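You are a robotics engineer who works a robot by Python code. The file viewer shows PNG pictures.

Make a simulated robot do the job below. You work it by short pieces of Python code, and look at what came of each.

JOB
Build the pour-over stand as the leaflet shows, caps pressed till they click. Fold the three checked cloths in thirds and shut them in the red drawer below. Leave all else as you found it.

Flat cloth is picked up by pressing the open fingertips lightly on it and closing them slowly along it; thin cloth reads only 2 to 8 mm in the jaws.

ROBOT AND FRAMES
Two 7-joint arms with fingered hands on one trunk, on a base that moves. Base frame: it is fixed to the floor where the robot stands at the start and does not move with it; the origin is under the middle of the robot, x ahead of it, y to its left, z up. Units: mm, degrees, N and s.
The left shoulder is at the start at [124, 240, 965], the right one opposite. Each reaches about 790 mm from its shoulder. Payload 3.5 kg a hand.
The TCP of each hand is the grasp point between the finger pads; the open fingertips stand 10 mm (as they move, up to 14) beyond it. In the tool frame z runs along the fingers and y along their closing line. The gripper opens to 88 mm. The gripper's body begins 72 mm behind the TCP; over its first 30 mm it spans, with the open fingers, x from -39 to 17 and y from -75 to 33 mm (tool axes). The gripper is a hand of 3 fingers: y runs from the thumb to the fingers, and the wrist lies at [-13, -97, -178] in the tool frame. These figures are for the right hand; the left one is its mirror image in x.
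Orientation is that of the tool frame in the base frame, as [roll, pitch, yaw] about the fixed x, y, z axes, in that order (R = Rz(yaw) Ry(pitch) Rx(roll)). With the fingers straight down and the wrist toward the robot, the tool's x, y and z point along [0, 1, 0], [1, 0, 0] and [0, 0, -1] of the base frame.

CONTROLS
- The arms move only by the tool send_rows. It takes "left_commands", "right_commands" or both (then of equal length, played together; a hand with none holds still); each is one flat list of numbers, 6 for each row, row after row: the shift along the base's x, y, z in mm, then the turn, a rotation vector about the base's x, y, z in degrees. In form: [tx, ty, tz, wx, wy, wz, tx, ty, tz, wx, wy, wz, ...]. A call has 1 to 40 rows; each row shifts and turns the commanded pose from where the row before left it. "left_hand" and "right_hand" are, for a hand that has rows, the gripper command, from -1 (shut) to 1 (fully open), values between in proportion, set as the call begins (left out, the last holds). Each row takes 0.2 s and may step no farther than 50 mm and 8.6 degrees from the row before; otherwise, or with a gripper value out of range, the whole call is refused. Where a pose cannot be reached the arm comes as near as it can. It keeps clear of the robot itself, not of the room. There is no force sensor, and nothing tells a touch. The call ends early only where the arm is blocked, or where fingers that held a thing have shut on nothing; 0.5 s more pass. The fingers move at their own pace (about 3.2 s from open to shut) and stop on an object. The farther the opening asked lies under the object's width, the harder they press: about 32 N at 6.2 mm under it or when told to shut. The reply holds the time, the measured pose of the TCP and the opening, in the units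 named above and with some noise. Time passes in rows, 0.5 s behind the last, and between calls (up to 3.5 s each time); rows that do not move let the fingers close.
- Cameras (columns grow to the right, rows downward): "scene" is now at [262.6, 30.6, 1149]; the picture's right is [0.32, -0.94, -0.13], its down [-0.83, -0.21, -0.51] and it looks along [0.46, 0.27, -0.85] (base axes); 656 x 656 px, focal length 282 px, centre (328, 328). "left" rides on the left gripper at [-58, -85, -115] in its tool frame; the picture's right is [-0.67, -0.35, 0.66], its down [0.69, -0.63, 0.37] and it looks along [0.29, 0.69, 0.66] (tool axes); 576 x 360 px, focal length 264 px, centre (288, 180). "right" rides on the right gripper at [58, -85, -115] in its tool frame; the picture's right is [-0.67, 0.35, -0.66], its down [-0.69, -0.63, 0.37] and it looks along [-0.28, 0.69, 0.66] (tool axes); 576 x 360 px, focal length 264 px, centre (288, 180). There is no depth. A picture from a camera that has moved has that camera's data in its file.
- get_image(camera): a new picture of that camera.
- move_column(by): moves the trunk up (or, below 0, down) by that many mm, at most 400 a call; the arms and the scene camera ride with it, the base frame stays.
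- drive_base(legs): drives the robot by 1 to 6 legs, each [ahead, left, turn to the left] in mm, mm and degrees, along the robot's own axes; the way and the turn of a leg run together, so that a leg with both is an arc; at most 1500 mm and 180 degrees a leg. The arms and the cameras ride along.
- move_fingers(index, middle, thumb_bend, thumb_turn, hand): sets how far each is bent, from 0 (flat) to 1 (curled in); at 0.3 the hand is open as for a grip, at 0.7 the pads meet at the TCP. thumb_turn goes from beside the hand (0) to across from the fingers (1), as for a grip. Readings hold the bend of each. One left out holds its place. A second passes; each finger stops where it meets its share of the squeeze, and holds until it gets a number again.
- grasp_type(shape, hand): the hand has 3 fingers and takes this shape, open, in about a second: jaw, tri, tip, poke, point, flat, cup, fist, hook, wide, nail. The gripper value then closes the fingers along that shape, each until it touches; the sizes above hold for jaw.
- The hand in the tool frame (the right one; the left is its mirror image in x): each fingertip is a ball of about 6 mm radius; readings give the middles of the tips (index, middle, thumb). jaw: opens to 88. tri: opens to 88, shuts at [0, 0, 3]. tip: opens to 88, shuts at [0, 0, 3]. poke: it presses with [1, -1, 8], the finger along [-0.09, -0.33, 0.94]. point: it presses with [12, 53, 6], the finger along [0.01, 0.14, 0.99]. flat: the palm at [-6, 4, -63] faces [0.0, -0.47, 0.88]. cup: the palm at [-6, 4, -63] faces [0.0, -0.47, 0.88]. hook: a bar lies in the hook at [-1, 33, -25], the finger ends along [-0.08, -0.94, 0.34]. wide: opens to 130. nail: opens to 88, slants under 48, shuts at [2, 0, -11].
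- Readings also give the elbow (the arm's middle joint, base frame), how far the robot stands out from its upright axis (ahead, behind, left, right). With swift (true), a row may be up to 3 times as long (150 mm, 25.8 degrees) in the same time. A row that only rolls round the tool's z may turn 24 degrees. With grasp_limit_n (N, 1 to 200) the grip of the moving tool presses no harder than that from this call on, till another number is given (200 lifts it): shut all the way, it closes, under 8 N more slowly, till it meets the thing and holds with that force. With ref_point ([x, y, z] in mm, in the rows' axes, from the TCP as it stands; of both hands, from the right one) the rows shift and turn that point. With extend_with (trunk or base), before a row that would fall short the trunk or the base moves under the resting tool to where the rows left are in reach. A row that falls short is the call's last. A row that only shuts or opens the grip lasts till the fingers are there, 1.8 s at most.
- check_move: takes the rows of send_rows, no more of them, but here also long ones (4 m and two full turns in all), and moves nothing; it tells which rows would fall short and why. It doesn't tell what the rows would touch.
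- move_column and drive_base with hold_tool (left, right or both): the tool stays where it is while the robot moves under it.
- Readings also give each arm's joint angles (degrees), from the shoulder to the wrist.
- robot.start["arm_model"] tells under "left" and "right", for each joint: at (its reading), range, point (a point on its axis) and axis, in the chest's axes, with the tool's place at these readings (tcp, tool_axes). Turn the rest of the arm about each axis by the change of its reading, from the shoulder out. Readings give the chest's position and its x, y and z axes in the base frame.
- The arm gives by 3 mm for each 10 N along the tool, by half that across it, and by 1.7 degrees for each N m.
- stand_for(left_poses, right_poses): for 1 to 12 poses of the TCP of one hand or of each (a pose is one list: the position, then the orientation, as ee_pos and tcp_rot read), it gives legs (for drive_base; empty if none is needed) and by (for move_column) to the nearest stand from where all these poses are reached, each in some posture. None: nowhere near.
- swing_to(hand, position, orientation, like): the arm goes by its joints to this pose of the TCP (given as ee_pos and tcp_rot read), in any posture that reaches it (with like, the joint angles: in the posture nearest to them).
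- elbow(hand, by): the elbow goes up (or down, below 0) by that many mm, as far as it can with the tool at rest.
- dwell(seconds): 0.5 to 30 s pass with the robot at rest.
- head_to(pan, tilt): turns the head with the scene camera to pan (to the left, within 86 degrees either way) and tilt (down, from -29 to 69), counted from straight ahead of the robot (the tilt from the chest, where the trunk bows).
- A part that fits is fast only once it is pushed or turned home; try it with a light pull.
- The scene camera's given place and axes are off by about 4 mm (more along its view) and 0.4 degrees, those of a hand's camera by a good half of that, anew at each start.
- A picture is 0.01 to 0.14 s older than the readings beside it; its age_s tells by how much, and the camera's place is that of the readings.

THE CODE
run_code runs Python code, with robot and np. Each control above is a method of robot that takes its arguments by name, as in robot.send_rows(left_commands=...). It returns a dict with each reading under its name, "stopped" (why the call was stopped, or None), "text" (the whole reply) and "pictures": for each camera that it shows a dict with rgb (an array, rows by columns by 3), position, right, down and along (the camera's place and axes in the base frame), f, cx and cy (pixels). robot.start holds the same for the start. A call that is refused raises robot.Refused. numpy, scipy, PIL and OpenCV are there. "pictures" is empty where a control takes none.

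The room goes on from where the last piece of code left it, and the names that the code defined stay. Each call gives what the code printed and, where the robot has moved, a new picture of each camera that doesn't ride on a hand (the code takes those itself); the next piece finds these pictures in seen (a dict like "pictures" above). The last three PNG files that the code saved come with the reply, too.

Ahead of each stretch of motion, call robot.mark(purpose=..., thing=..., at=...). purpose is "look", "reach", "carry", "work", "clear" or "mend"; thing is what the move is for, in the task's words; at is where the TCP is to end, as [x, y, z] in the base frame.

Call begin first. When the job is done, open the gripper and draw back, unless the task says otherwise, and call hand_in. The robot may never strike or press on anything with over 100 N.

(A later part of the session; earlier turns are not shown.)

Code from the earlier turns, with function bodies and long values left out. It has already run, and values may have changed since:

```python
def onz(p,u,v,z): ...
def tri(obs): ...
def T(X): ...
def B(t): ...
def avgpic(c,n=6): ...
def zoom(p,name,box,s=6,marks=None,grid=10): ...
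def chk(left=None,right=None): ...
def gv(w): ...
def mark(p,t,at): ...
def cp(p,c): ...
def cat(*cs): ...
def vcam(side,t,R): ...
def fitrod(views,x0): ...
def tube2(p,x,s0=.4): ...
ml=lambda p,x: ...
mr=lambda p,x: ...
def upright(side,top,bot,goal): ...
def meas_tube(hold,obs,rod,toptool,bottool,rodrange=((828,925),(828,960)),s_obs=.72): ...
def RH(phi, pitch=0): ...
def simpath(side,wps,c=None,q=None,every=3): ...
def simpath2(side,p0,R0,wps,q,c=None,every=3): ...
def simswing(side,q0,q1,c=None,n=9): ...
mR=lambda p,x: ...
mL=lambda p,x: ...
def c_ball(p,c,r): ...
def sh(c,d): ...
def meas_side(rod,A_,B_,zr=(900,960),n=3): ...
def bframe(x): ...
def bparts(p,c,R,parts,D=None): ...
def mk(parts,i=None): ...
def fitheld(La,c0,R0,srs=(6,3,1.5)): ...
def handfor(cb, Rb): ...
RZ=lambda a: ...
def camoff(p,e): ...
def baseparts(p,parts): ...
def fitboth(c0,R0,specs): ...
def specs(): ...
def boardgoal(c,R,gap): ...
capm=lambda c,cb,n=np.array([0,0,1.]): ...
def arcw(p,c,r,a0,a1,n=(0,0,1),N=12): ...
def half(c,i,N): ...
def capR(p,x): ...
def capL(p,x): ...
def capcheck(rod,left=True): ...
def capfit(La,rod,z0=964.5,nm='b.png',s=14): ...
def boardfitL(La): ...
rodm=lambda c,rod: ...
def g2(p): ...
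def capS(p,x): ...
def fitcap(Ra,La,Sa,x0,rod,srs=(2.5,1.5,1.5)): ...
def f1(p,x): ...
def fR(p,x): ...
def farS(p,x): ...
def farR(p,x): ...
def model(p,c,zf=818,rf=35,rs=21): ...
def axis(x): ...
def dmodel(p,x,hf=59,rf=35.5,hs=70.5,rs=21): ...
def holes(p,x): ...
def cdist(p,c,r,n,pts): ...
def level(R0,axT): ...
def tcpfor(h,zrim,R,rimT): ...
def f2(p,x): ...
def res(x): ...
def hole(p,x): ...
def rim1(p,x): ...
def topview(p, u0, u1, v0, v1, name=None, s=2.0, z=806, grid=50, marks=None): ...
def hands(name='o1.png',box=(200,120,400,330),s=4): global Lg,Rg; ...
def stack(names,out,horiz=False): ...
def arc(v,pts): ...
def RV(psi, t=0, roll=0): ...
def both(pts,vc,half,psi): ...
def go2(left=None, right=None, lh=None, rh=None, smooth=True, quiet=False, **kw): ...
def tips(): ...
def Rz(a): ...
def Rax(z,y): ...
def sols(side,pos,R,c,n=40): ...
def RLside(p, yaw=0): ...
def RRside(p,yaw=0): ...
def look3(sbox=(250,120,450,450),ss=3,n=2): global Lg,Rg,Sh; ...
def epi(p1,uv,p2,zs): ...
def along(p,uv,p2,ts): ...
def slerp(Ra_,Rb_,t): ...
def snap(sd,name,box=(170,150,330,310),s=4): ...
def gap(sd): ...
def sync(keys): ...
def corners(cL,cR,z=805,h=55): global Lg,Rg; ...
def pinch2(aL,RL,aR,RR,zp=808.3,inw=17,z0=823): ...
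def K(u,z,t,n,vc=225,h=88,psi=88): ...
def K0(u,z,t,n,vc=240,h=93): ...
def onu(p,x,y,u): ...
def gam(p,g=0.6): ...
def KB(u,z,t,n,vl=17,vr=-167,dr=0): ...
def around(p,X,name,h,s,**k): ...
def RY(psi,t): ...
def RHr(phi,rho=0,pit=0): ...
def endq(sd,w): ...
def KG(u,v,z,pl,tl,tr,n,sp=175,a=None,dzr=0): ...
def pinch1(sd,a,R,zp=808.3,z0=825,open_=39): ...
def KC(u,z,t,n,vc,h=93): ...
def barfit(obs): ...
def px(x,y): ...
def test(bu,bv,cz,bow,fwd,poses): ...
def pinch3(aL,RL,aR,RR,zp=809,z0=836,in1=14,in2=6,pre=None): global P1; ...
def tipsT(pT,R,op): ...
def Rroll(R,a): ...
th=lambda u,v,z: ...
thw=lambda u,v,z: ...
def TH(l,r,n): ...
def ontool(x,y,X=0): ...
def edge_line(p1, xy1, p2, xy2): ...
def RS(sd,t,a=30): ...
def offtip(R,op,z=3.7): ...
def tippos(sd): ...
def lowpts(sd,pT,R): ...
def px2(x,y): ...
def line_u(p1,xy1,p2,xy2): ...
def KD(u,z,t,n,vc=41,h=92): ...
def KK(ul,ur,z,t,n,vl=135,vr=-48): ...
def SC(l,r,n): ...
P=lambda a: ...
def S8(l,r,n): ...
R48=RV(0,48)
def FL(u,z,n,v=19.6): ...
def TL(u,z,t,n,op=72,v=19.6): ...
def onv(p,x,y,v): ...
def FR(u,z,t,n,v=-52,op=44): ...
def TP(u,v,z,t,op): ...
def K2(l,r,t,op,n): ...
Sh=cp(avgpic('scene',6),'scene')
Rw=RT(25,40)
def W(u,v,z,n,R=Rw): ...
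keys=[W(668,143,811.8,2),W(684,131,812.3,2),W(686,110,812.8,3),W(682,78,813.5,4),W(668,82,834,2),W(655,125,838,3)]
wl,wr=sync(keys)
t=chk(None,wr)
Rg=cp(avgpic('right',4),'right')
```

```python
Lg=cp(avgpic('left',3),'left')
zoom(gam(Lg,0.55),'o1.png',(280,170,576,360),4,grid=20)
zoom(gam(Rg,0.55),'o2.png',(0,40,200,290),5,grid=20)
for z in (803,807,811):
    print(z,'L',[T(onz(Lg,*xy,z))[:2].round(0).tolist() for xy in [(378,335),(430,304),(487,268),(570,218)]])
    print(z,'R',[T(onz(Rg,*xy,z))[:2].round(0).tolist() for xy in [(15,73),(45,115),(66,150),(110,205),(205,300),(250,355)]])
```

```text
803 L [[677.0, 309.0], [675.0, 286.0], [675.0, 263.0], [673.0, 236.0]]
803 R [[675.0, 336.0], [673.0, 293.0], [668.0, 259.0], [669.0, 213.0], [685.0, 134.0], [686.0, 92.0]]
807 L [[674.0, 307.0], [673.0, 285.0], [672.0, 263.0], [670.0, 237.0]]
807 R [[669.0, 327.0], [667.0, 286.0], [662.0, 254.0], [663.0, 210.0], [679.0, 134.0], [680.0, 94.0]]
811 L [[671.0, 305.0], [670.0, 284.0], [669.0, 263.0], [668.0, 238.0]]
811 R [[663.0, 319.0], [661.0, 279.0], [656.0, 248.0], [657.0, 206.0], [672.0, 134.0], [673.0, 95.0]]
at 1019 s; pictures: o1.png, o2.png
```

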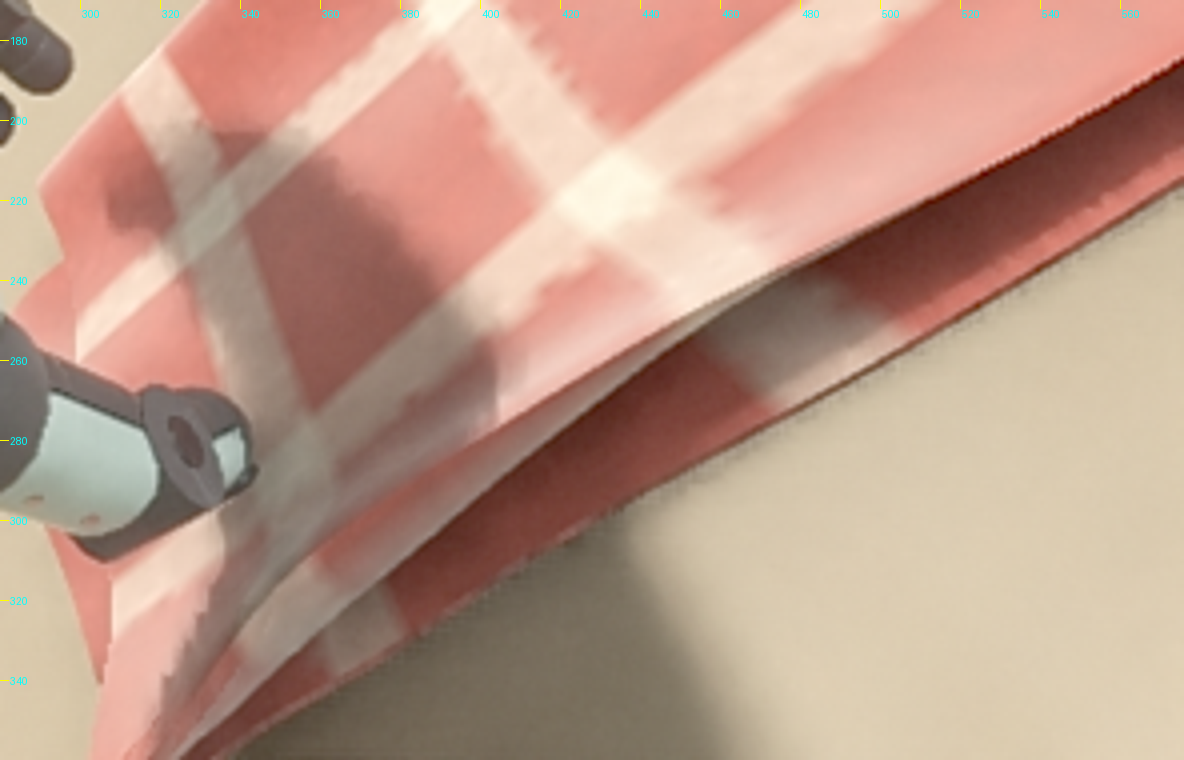

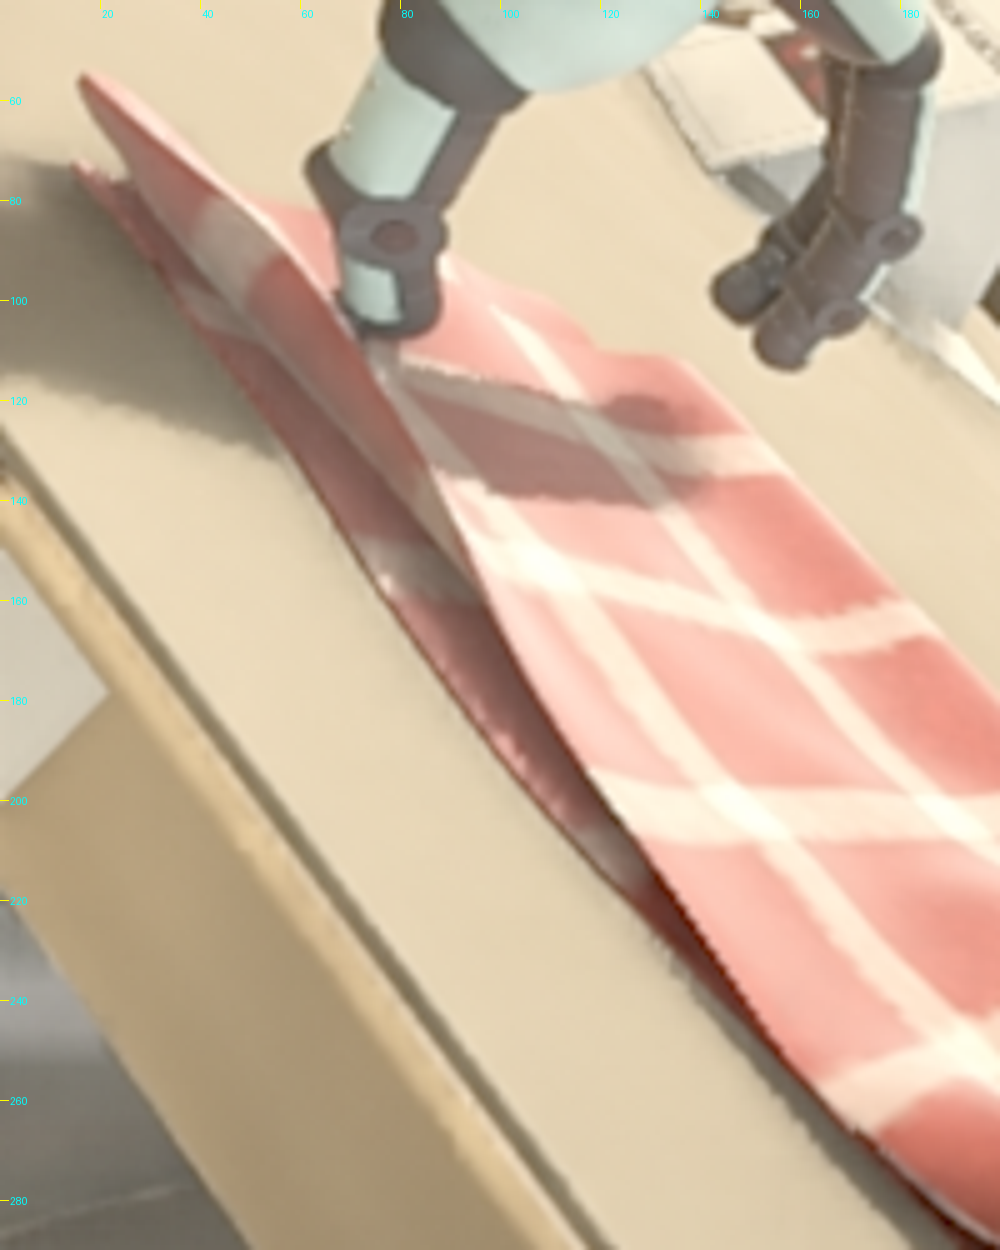

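```python
def K3(l,r,t,opl,opr,n):
    a,R=TP(*l,t,opl) if l is not None else (None,None);b,R2=TP(*r,t,opr) if r is not None else (None,None);return (a,R,b,R2,n)
keys=[K3(None,(714,137,840),26,56,70,4),K3(None,(719,137,808),24,56,70,4)]
wl,wr=sync(keys)
mark('reach','red cloth',B(TP(719,137,808,24,70)[0]))
go2(None,wr,smooth=False,quiet=True)
print([tippos(s)[2] for s in('left','right')])
keys=[K3((651,318,807.9),(654.5,137,808),24,56,70,8)]
wl,wr=sync(keys)
mark('work','red cloth',B(TP(651,318,807.9,24,56)[0]))
go2(wl,wr,smooth=False,quiet=True)
print([tippos(s)[2] for s in('left','right')])
look3((210,345,370,435),7)
```

```text
[array([706.1, 318.1, 811. ]), array([718.7, 136.8, 810.3])]
[array([652.6, 317.5, 811.8]), array([654.4, 137.8, 810.1])]
at 1024 s; pictures: scene, o1.png, o2.png
```

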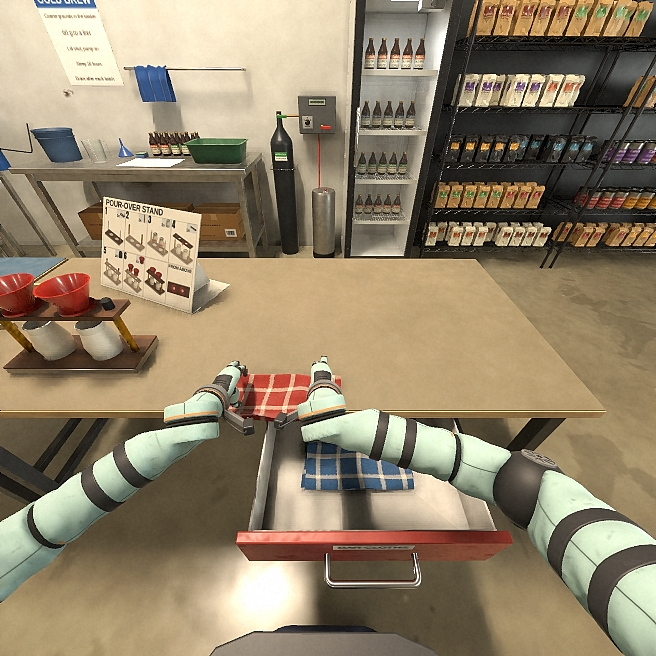

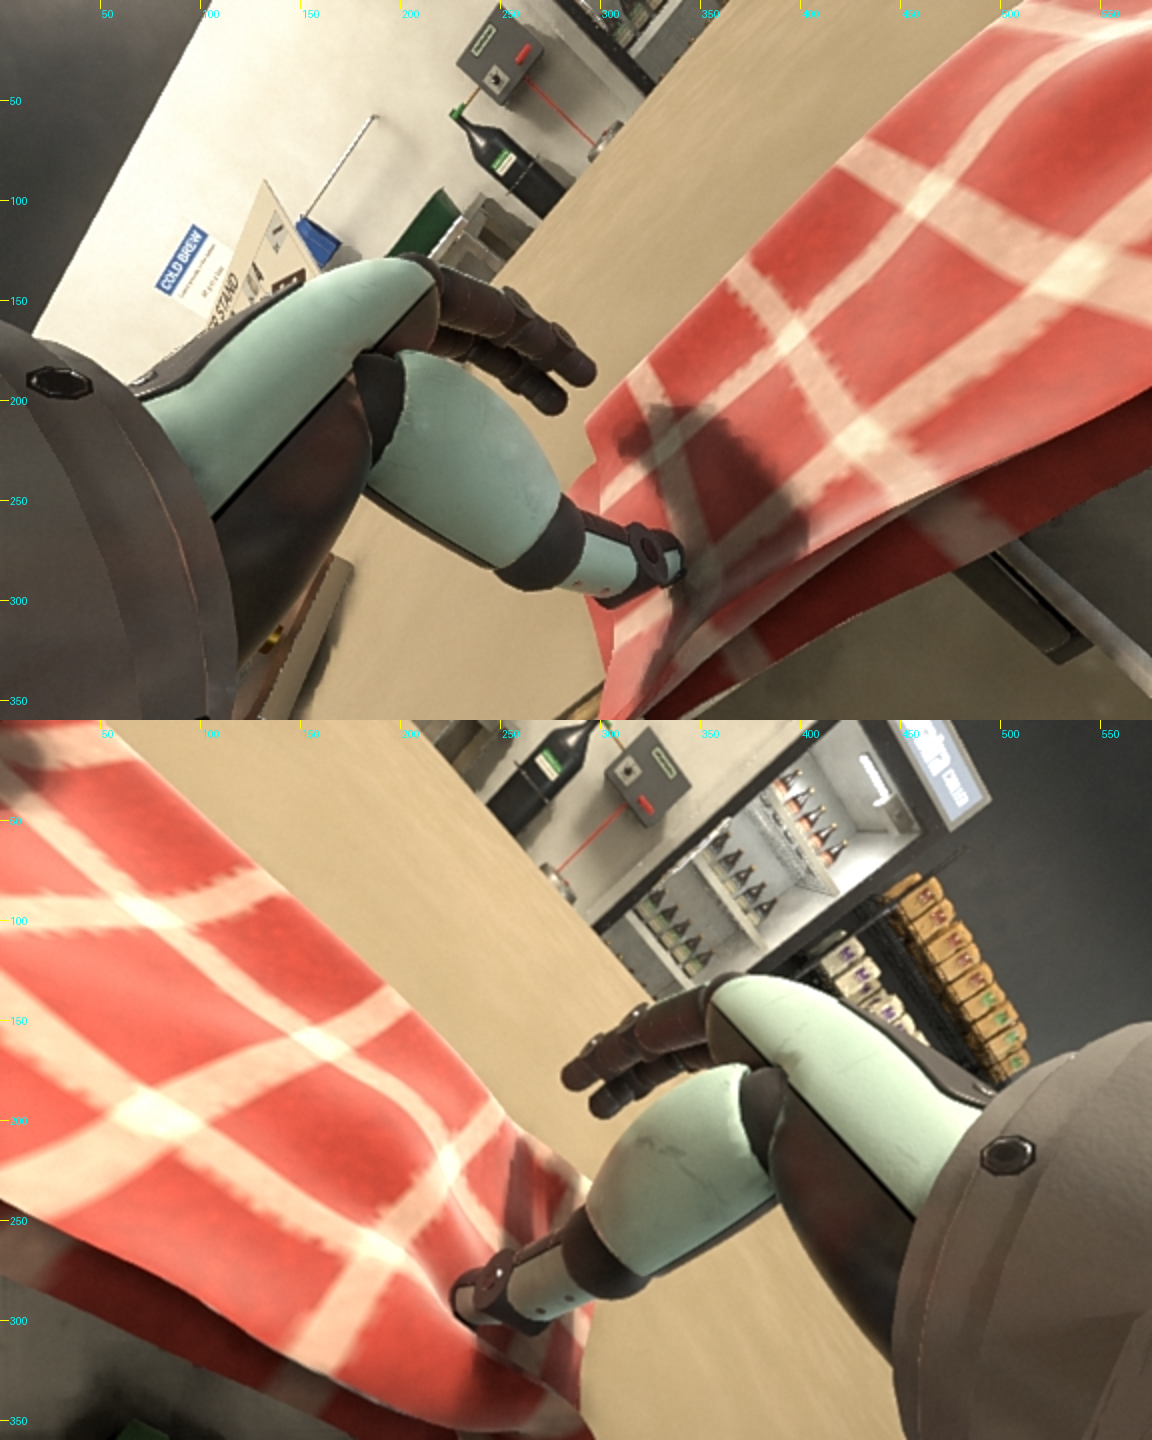

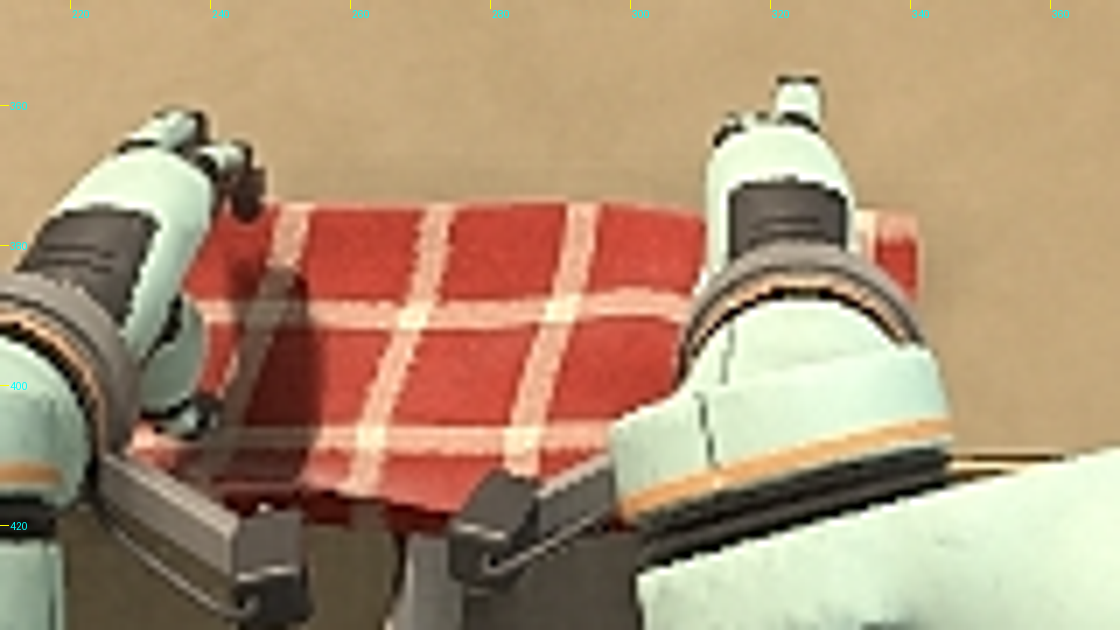

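```python
X,e=tri([(Lg,489,280),(Sh,262.7,421.2)]);print(T(X).round(0),e)
X,e=tri([(Lg,458,250),(Sh,261.5,415.3)]);print('crease',T(X).round(0),e)
for u in (620,624,628): print(u,onu(Lg,378,337,u).round(0),onu(Lg,489,280,u).round(0),onu(Rg,140,343,u).round(0),onu(Rg,12,280,u).round(0),onu(Rg,153,325,u).round(0))
X,e=tri([(Lg,576,232),(Rg,0,272)]);print(T(X).round(0),e)
```

```text
[629. 266. 779.] [[3.1, 2.7], [-0.0, -0.6]]
crease [628. 265. 805.] [[4.1, 1.6], [-0.3, -0.6]]
620 [620. 309. 804.] [620. 266. 797.] [620. 164. 798.] [620. 208. 791.] [620. 167. 809.]
624 [624. 312. 798.] [624. 266. 790.] [624. 162. 790.] [624. 209. 784.] [624. 165. 803.]
628 [628. 315. 793.] [628. 266. 784.] [628. 160. 783.] [628. 210. 776.] [628. 163. 797.]
[653. 222. 735.] [[6.1, 3.2], [4.5, -4.8]]
at 1024 s; pictures: none, as the robot has not moved
```

```python
keys=[K3((654,318,807.9),(657,137,808),24,56,70,1),K3((653,318,830),(655,137,830),26,58,72,3)]
wl,wr=sync(keys)
mark('reach','red cloth',B(TP(612,315,766,50,72)[0]))
go2(wl,wr,smooth=False,quiet=True)
keys=[K3((606,315,830),(606,133,830),38,72,72,4),K3((600,315,795),(600,131,795),47,72,72,3),K3((610,315,766),(610,131,766),50,72,72,3)]
wl,wr=sync(keys)
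t=chk(wl,wr)
if 'every row' in t:
    go2(wl,wr,lh=gv(72),rh=gv(72),smooth=True)
    print([tippos(s) for s in('left','right')])
    look3((210,355,370,445),7)
```

```text
10 every row is in reach
left fingertips at the last pose, as now bent (base frame): [[572.0, 451.0, 825.0], [569.0, 465.0, 825.0], [528.0, 446.0, 772.0]]
right fingertips at the last pose, as now bent (base frame): [[615.0, 282.0, 829.0], [618.0, 269.0, 829.0], [565.0, 265.0, 766.0]]
left T [634.16 315.27 800.2 ] rpy [130.2   0.1 103. ] grip 72.5 q [ 13.  36. -39. 108. -44. -53. 105.] elbow [225. 520. 883.]
right T [634.75 132.07 800.7 ] rpy [130.1   0.2 103.3] grip 72.9 q [  49.   18.  -78.   91.  -16. -100.  130.] elbow [ 383. -155.  913.]
t 1027.7 base [113.93 120.31] 13.3 chest [101.1, 147.0, 1139.4]
[[array([664.3, 309.9, 829.4]), array([664.2, 323.8, 830.2]), array([607.8, 315.4, 765.9])], [array([664.6, 137. , 830.3]), array([664.3, 123.3, 831. ]), array([609. , 131.6, 766.8])]]
at 1028 s; pictures: scene, o1.png, o2.png
```

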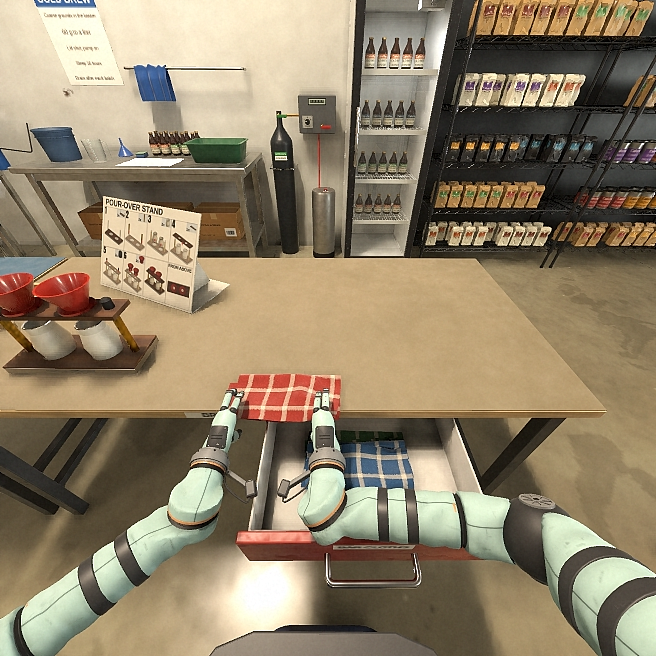

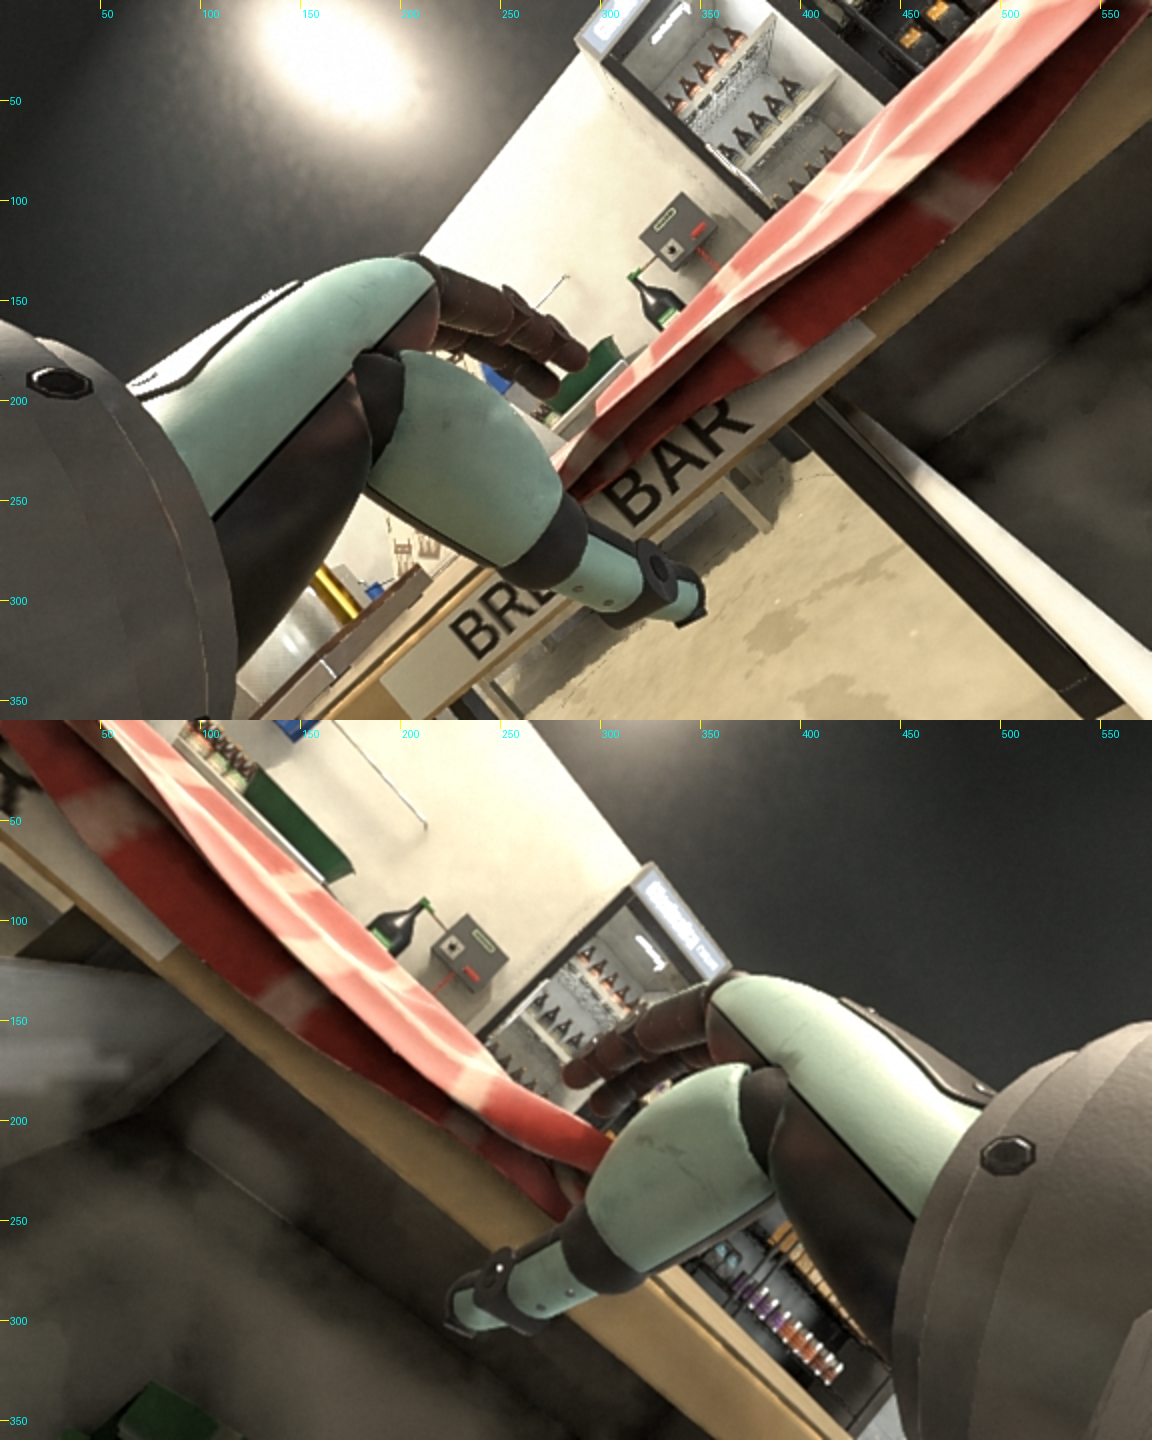

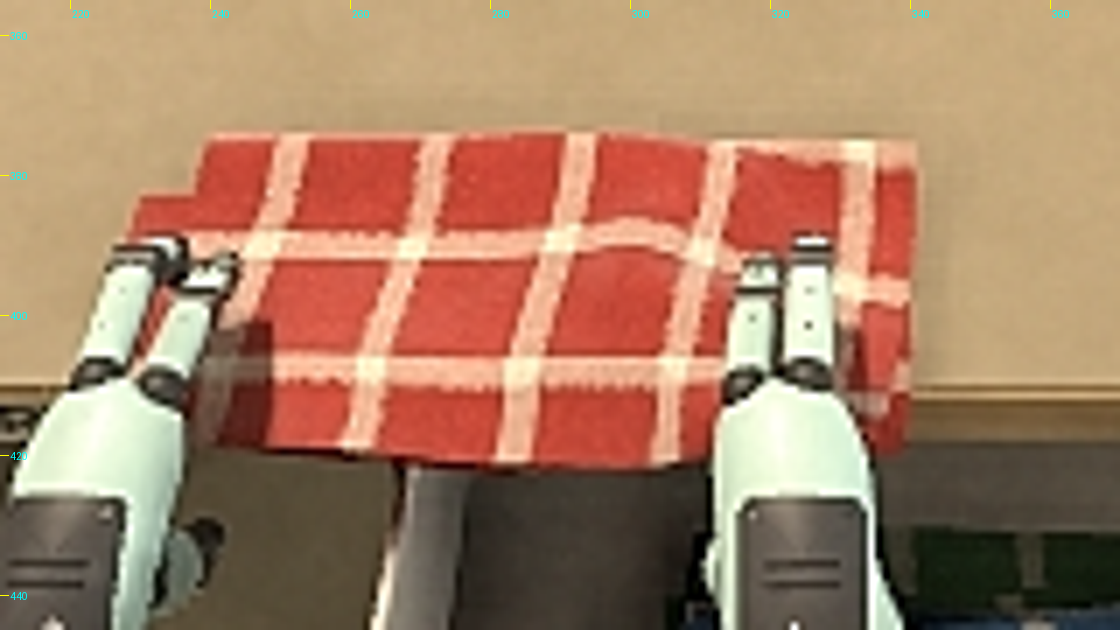

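```python
for l,r in [((390,180),(45,55)),((487,103),(140,148)),((368,157),(58,35)),((465,82),(150,128))]:
    X,e=tri([(Lg,*l),(Rg,*r)]);print(T(X).round(0),e)
for u in (620,625,630): print(u,onu(Lg,313,237,u).round(0),onu(Lg,300,222,u).round(0),onu(Rg,228,208,u).round(0),onu(Rg,278,248,u).round(0),onu(Rg,235,193,u).round(0))
zoom(gam(Lg,0.55),'a.png',(260,70,520,270),4,grid=20);zoom(gam(Rg,0.55),'b.png',(60,90,320,290),4,grid=20);stack(['a.png','b.png'],'o1.png')
```

```text
[630. 263. 788.] [[0.9, 0.9], [1.2, -0.8]]
[628. 211. 785.] [[1.5, 1.2], [1.4, -1.2]]
[623. 262. 801.] [[5.5, 4.7], [6.2, -5.9]]
[621. 214. 797.] [[4.5, 3.4], [3.7, -3.6]]
620 [620. 310. 794.] [620. 309. 804.] [620. 163. 792.] [620. 128. 794.] [620. 166. 800.]
625 [625. 312. 793.] [625. 311. 804.] [625. 162. 791.] [625. 126. 793.] [625. 165. 799.]
630 [630. 314. 793.] [630. 313. 804.] [630. 161. 791.] [630. 123. 793.] [630. 164. 799.]
at 1028 s; pictures: o1.png
```

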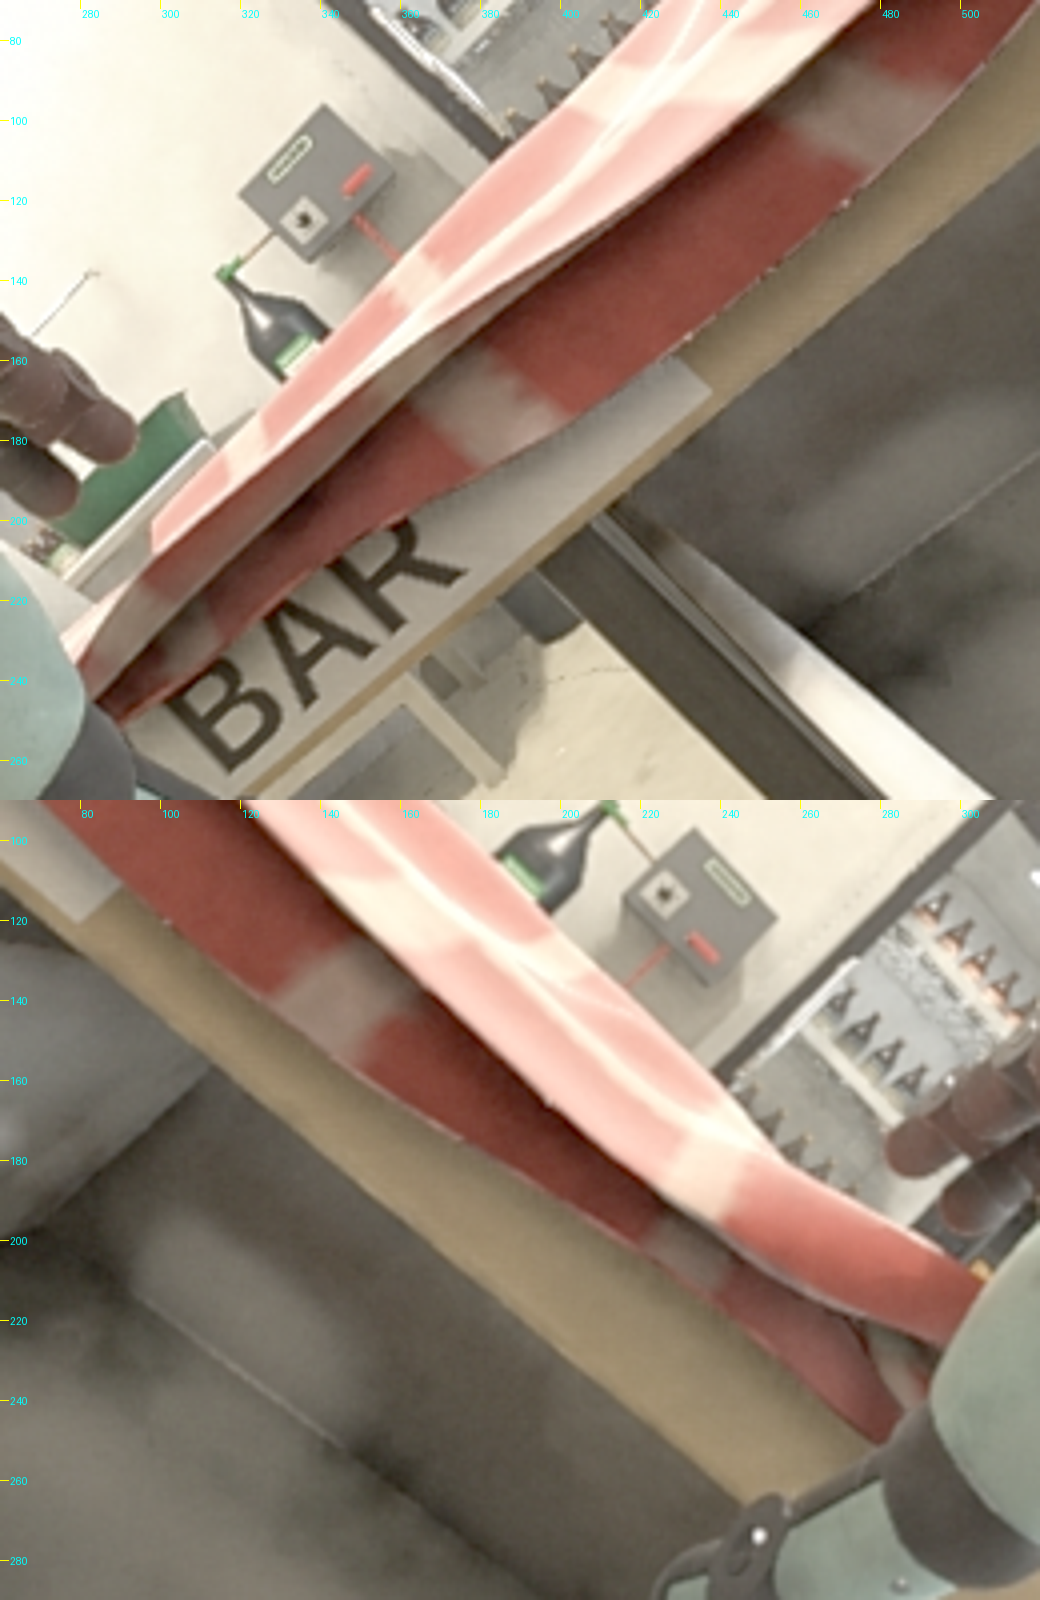

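```python
def SS(u,z,t,n,op=72,dl=0.8): return K3((u+dl,314,z),(u,131,z),t,op,op,n)
keys=[SS(638,767,51,3),SS(637.7,778,52,2),SS(636.3,790,54,2),SS(637.3,800,54,2),SS(639,808,52,2)]
wl,wr=sync(keys)
t=chk(wl,wr)
if 'every row' in t:
    mark('reach','red cloth',B(TP(639,314,808,52,72)[0]))
    go2(wl,wr,smooth=False)
    print([tippos(s) for s in('left','right')])
    look3((210,355,370,445),7)
```

```text
11 every row is in reach
left fingertips at the last pose, as now bent (base frame): [[605.0, 458.0, 874.0], [601.0, 471.0, 874.0], [552.0, 451.0, 808.0]]
right fingertips at the last pose, as now bent (base frame): [[642.0, 288.0, 874.0], [646.0, 274.0, 874.0], [593.0, 272.0, 808.0]]
left T [662.12 314.1  842.7 ] rpy [128.3   0.1 102.9] grip 71.5 q [ 18.  37. -37. 110. -37. -54. 100.] elbow [250. 521. 891.]
right T [662.63 131.43 843.4 ] rpy [127.8   0.1 103.2] grip 71.8 q [ 53.  20. -75.  93. -14. -98. 127.] elbow [ 402. -158.  932.]
t 1030.3 base [113.93 120.31] 13.3 chest [101.0, 147.0, 1139.8]
[[array([691.3, 308.7, 872.9]), array([691.2, 322.6, 873.6]), array([636.9, 314.2, 807.6])], [array([691.3, 136.2, 874.2]), array([691. , 122.5, 874.9]), array([638.2, 131. , 808.5])]]
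at 1031 s; pictures: scene, o1.png, o2.png
```

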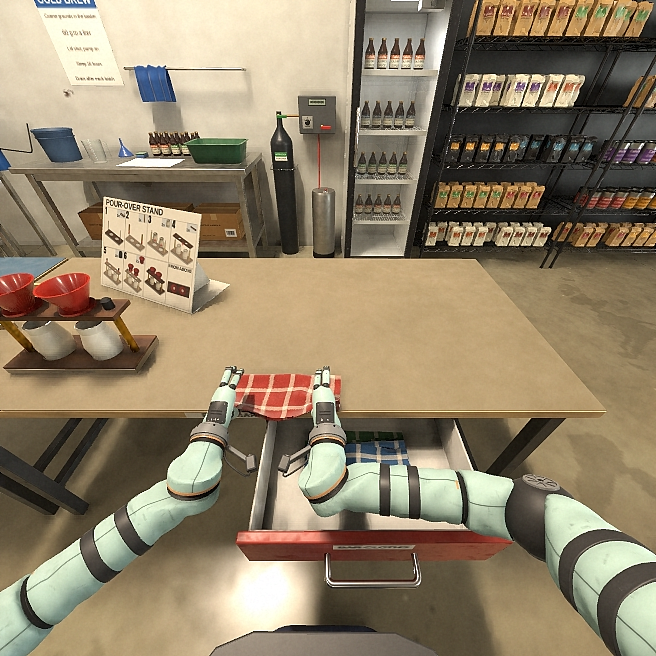

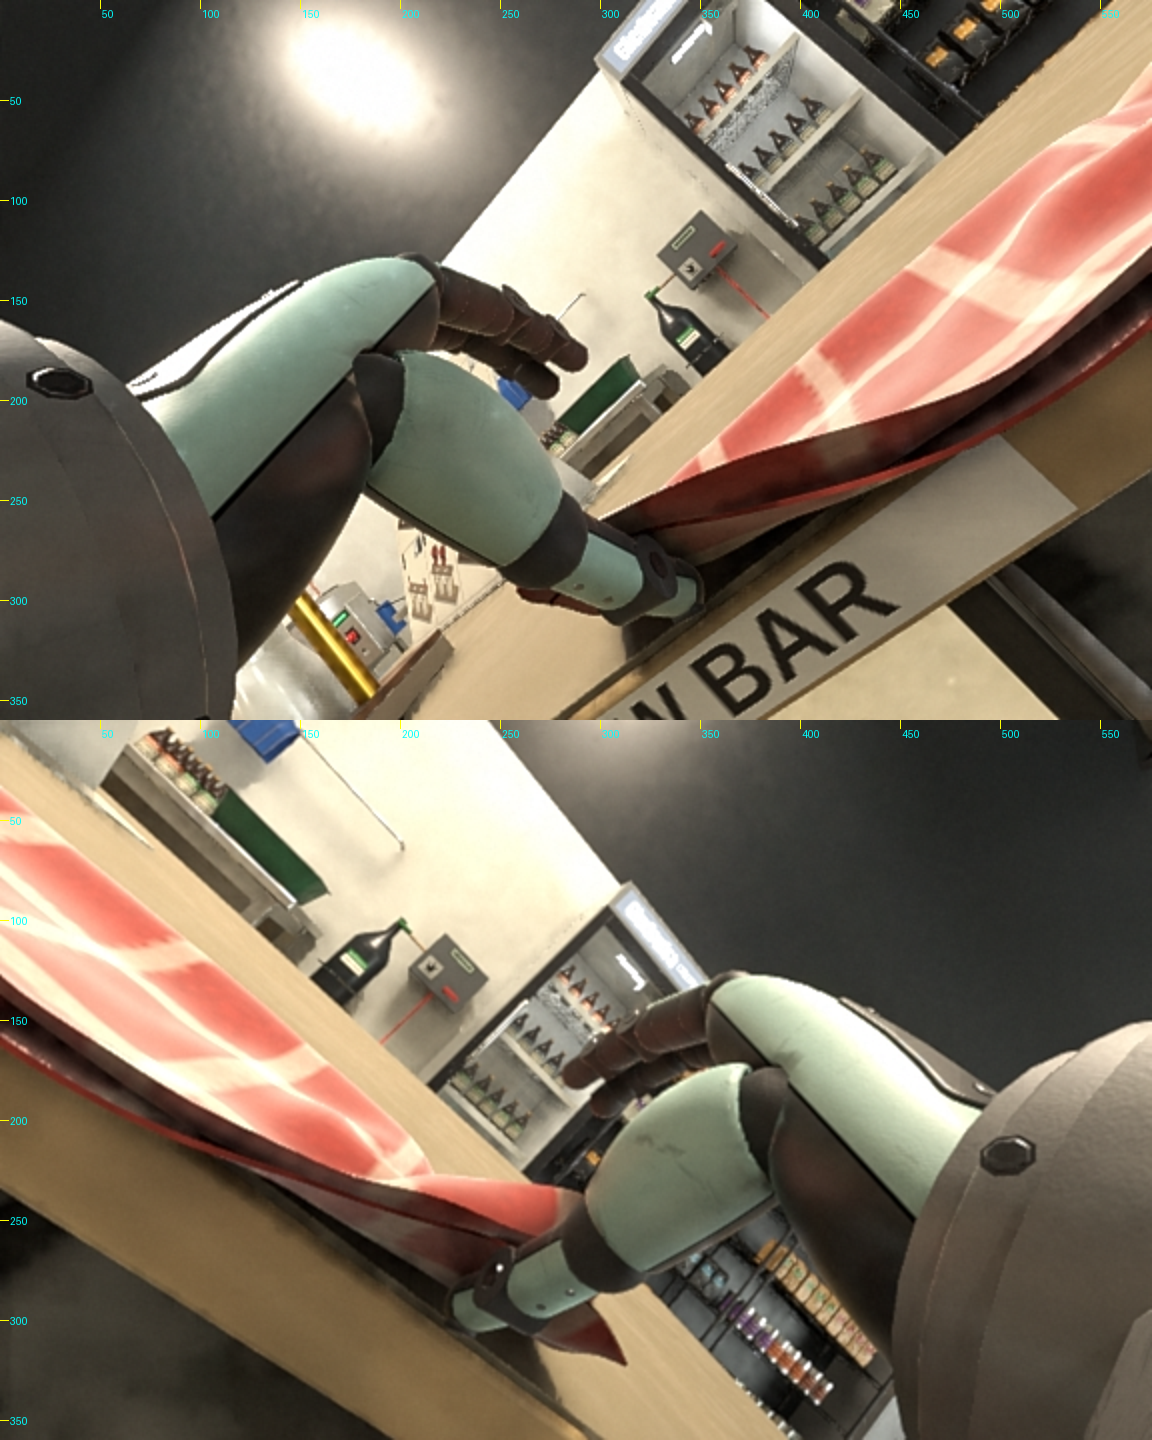

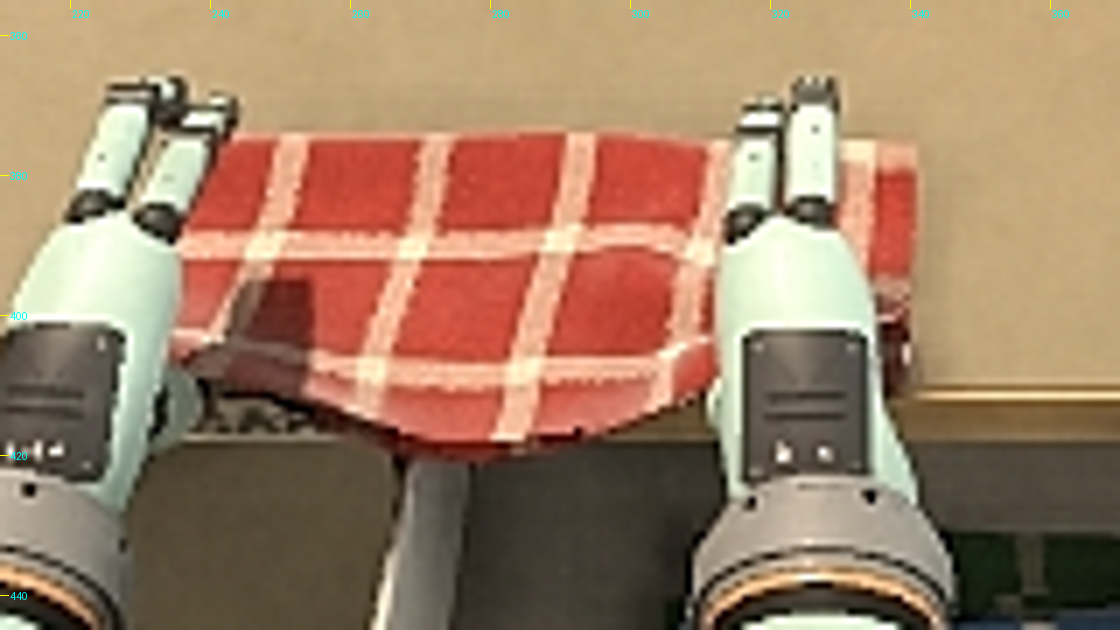

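```python
keys=[SS(640,810,49,12,op=4,dl=0),([648,314,824],R48,[648,131,824],R48,3)]
wl,wr=sync(keys)
mark('reach','red cloth',B([648,314,824]))
go2(wl,wr,lh=-1,rh=-1,smooth=False,grasp_limit_n=9,quiet=True)
tips()
mark('carry','red cloth',B([644,315,858]))
wl,wr=sync([([644,315,858],RV(0,45),[644,130,858],RV(0,45),4)])
go2(wl,wr,smooth=True)
tips()
look3((210,355,370,445),7)
```

```text
left gap 29.0 [[-4.7, -1.9, 2.6], [8.7, -0.6, 3.4], [0.2, -30.2, 2.6]]
right gap 13.9 [[5.4, 2.6, 3.0], [-8.9, 1.0, 4.4], [0.4, -12.1, 3.0]]
left T [643.37 315.59 857.9 ] rpy [134.9   0.1 102.9] grip 0.0 q [ 18.  40. -35. 118. -20. -61.  90.] elbow [248. 535. 899.]
right T [644.28 130.67 858.6 ] rpy [134.8   0.  103.3] grip 0.0 q [  52.   21.  -71.  101.   -4. -102.  120.] elbow [ 400. -166.  932.]
t 1036.2 base [113.93 120.31] 13.3 chest [101.4, 147.1, 1139.4]
left gap 14.1 [[-1.6, -2.9, 2.1], [9.9, -1.5, 3.1], [0.5, -16.3, 2.4]]
right gap 12.7 [[6.9, 0.2, 2.8], [-8.9, 1.0, 4.4], [1.1, -12.1, 2.2]]
at 1036 s; pictures: scene, o1.png, o2.png
```

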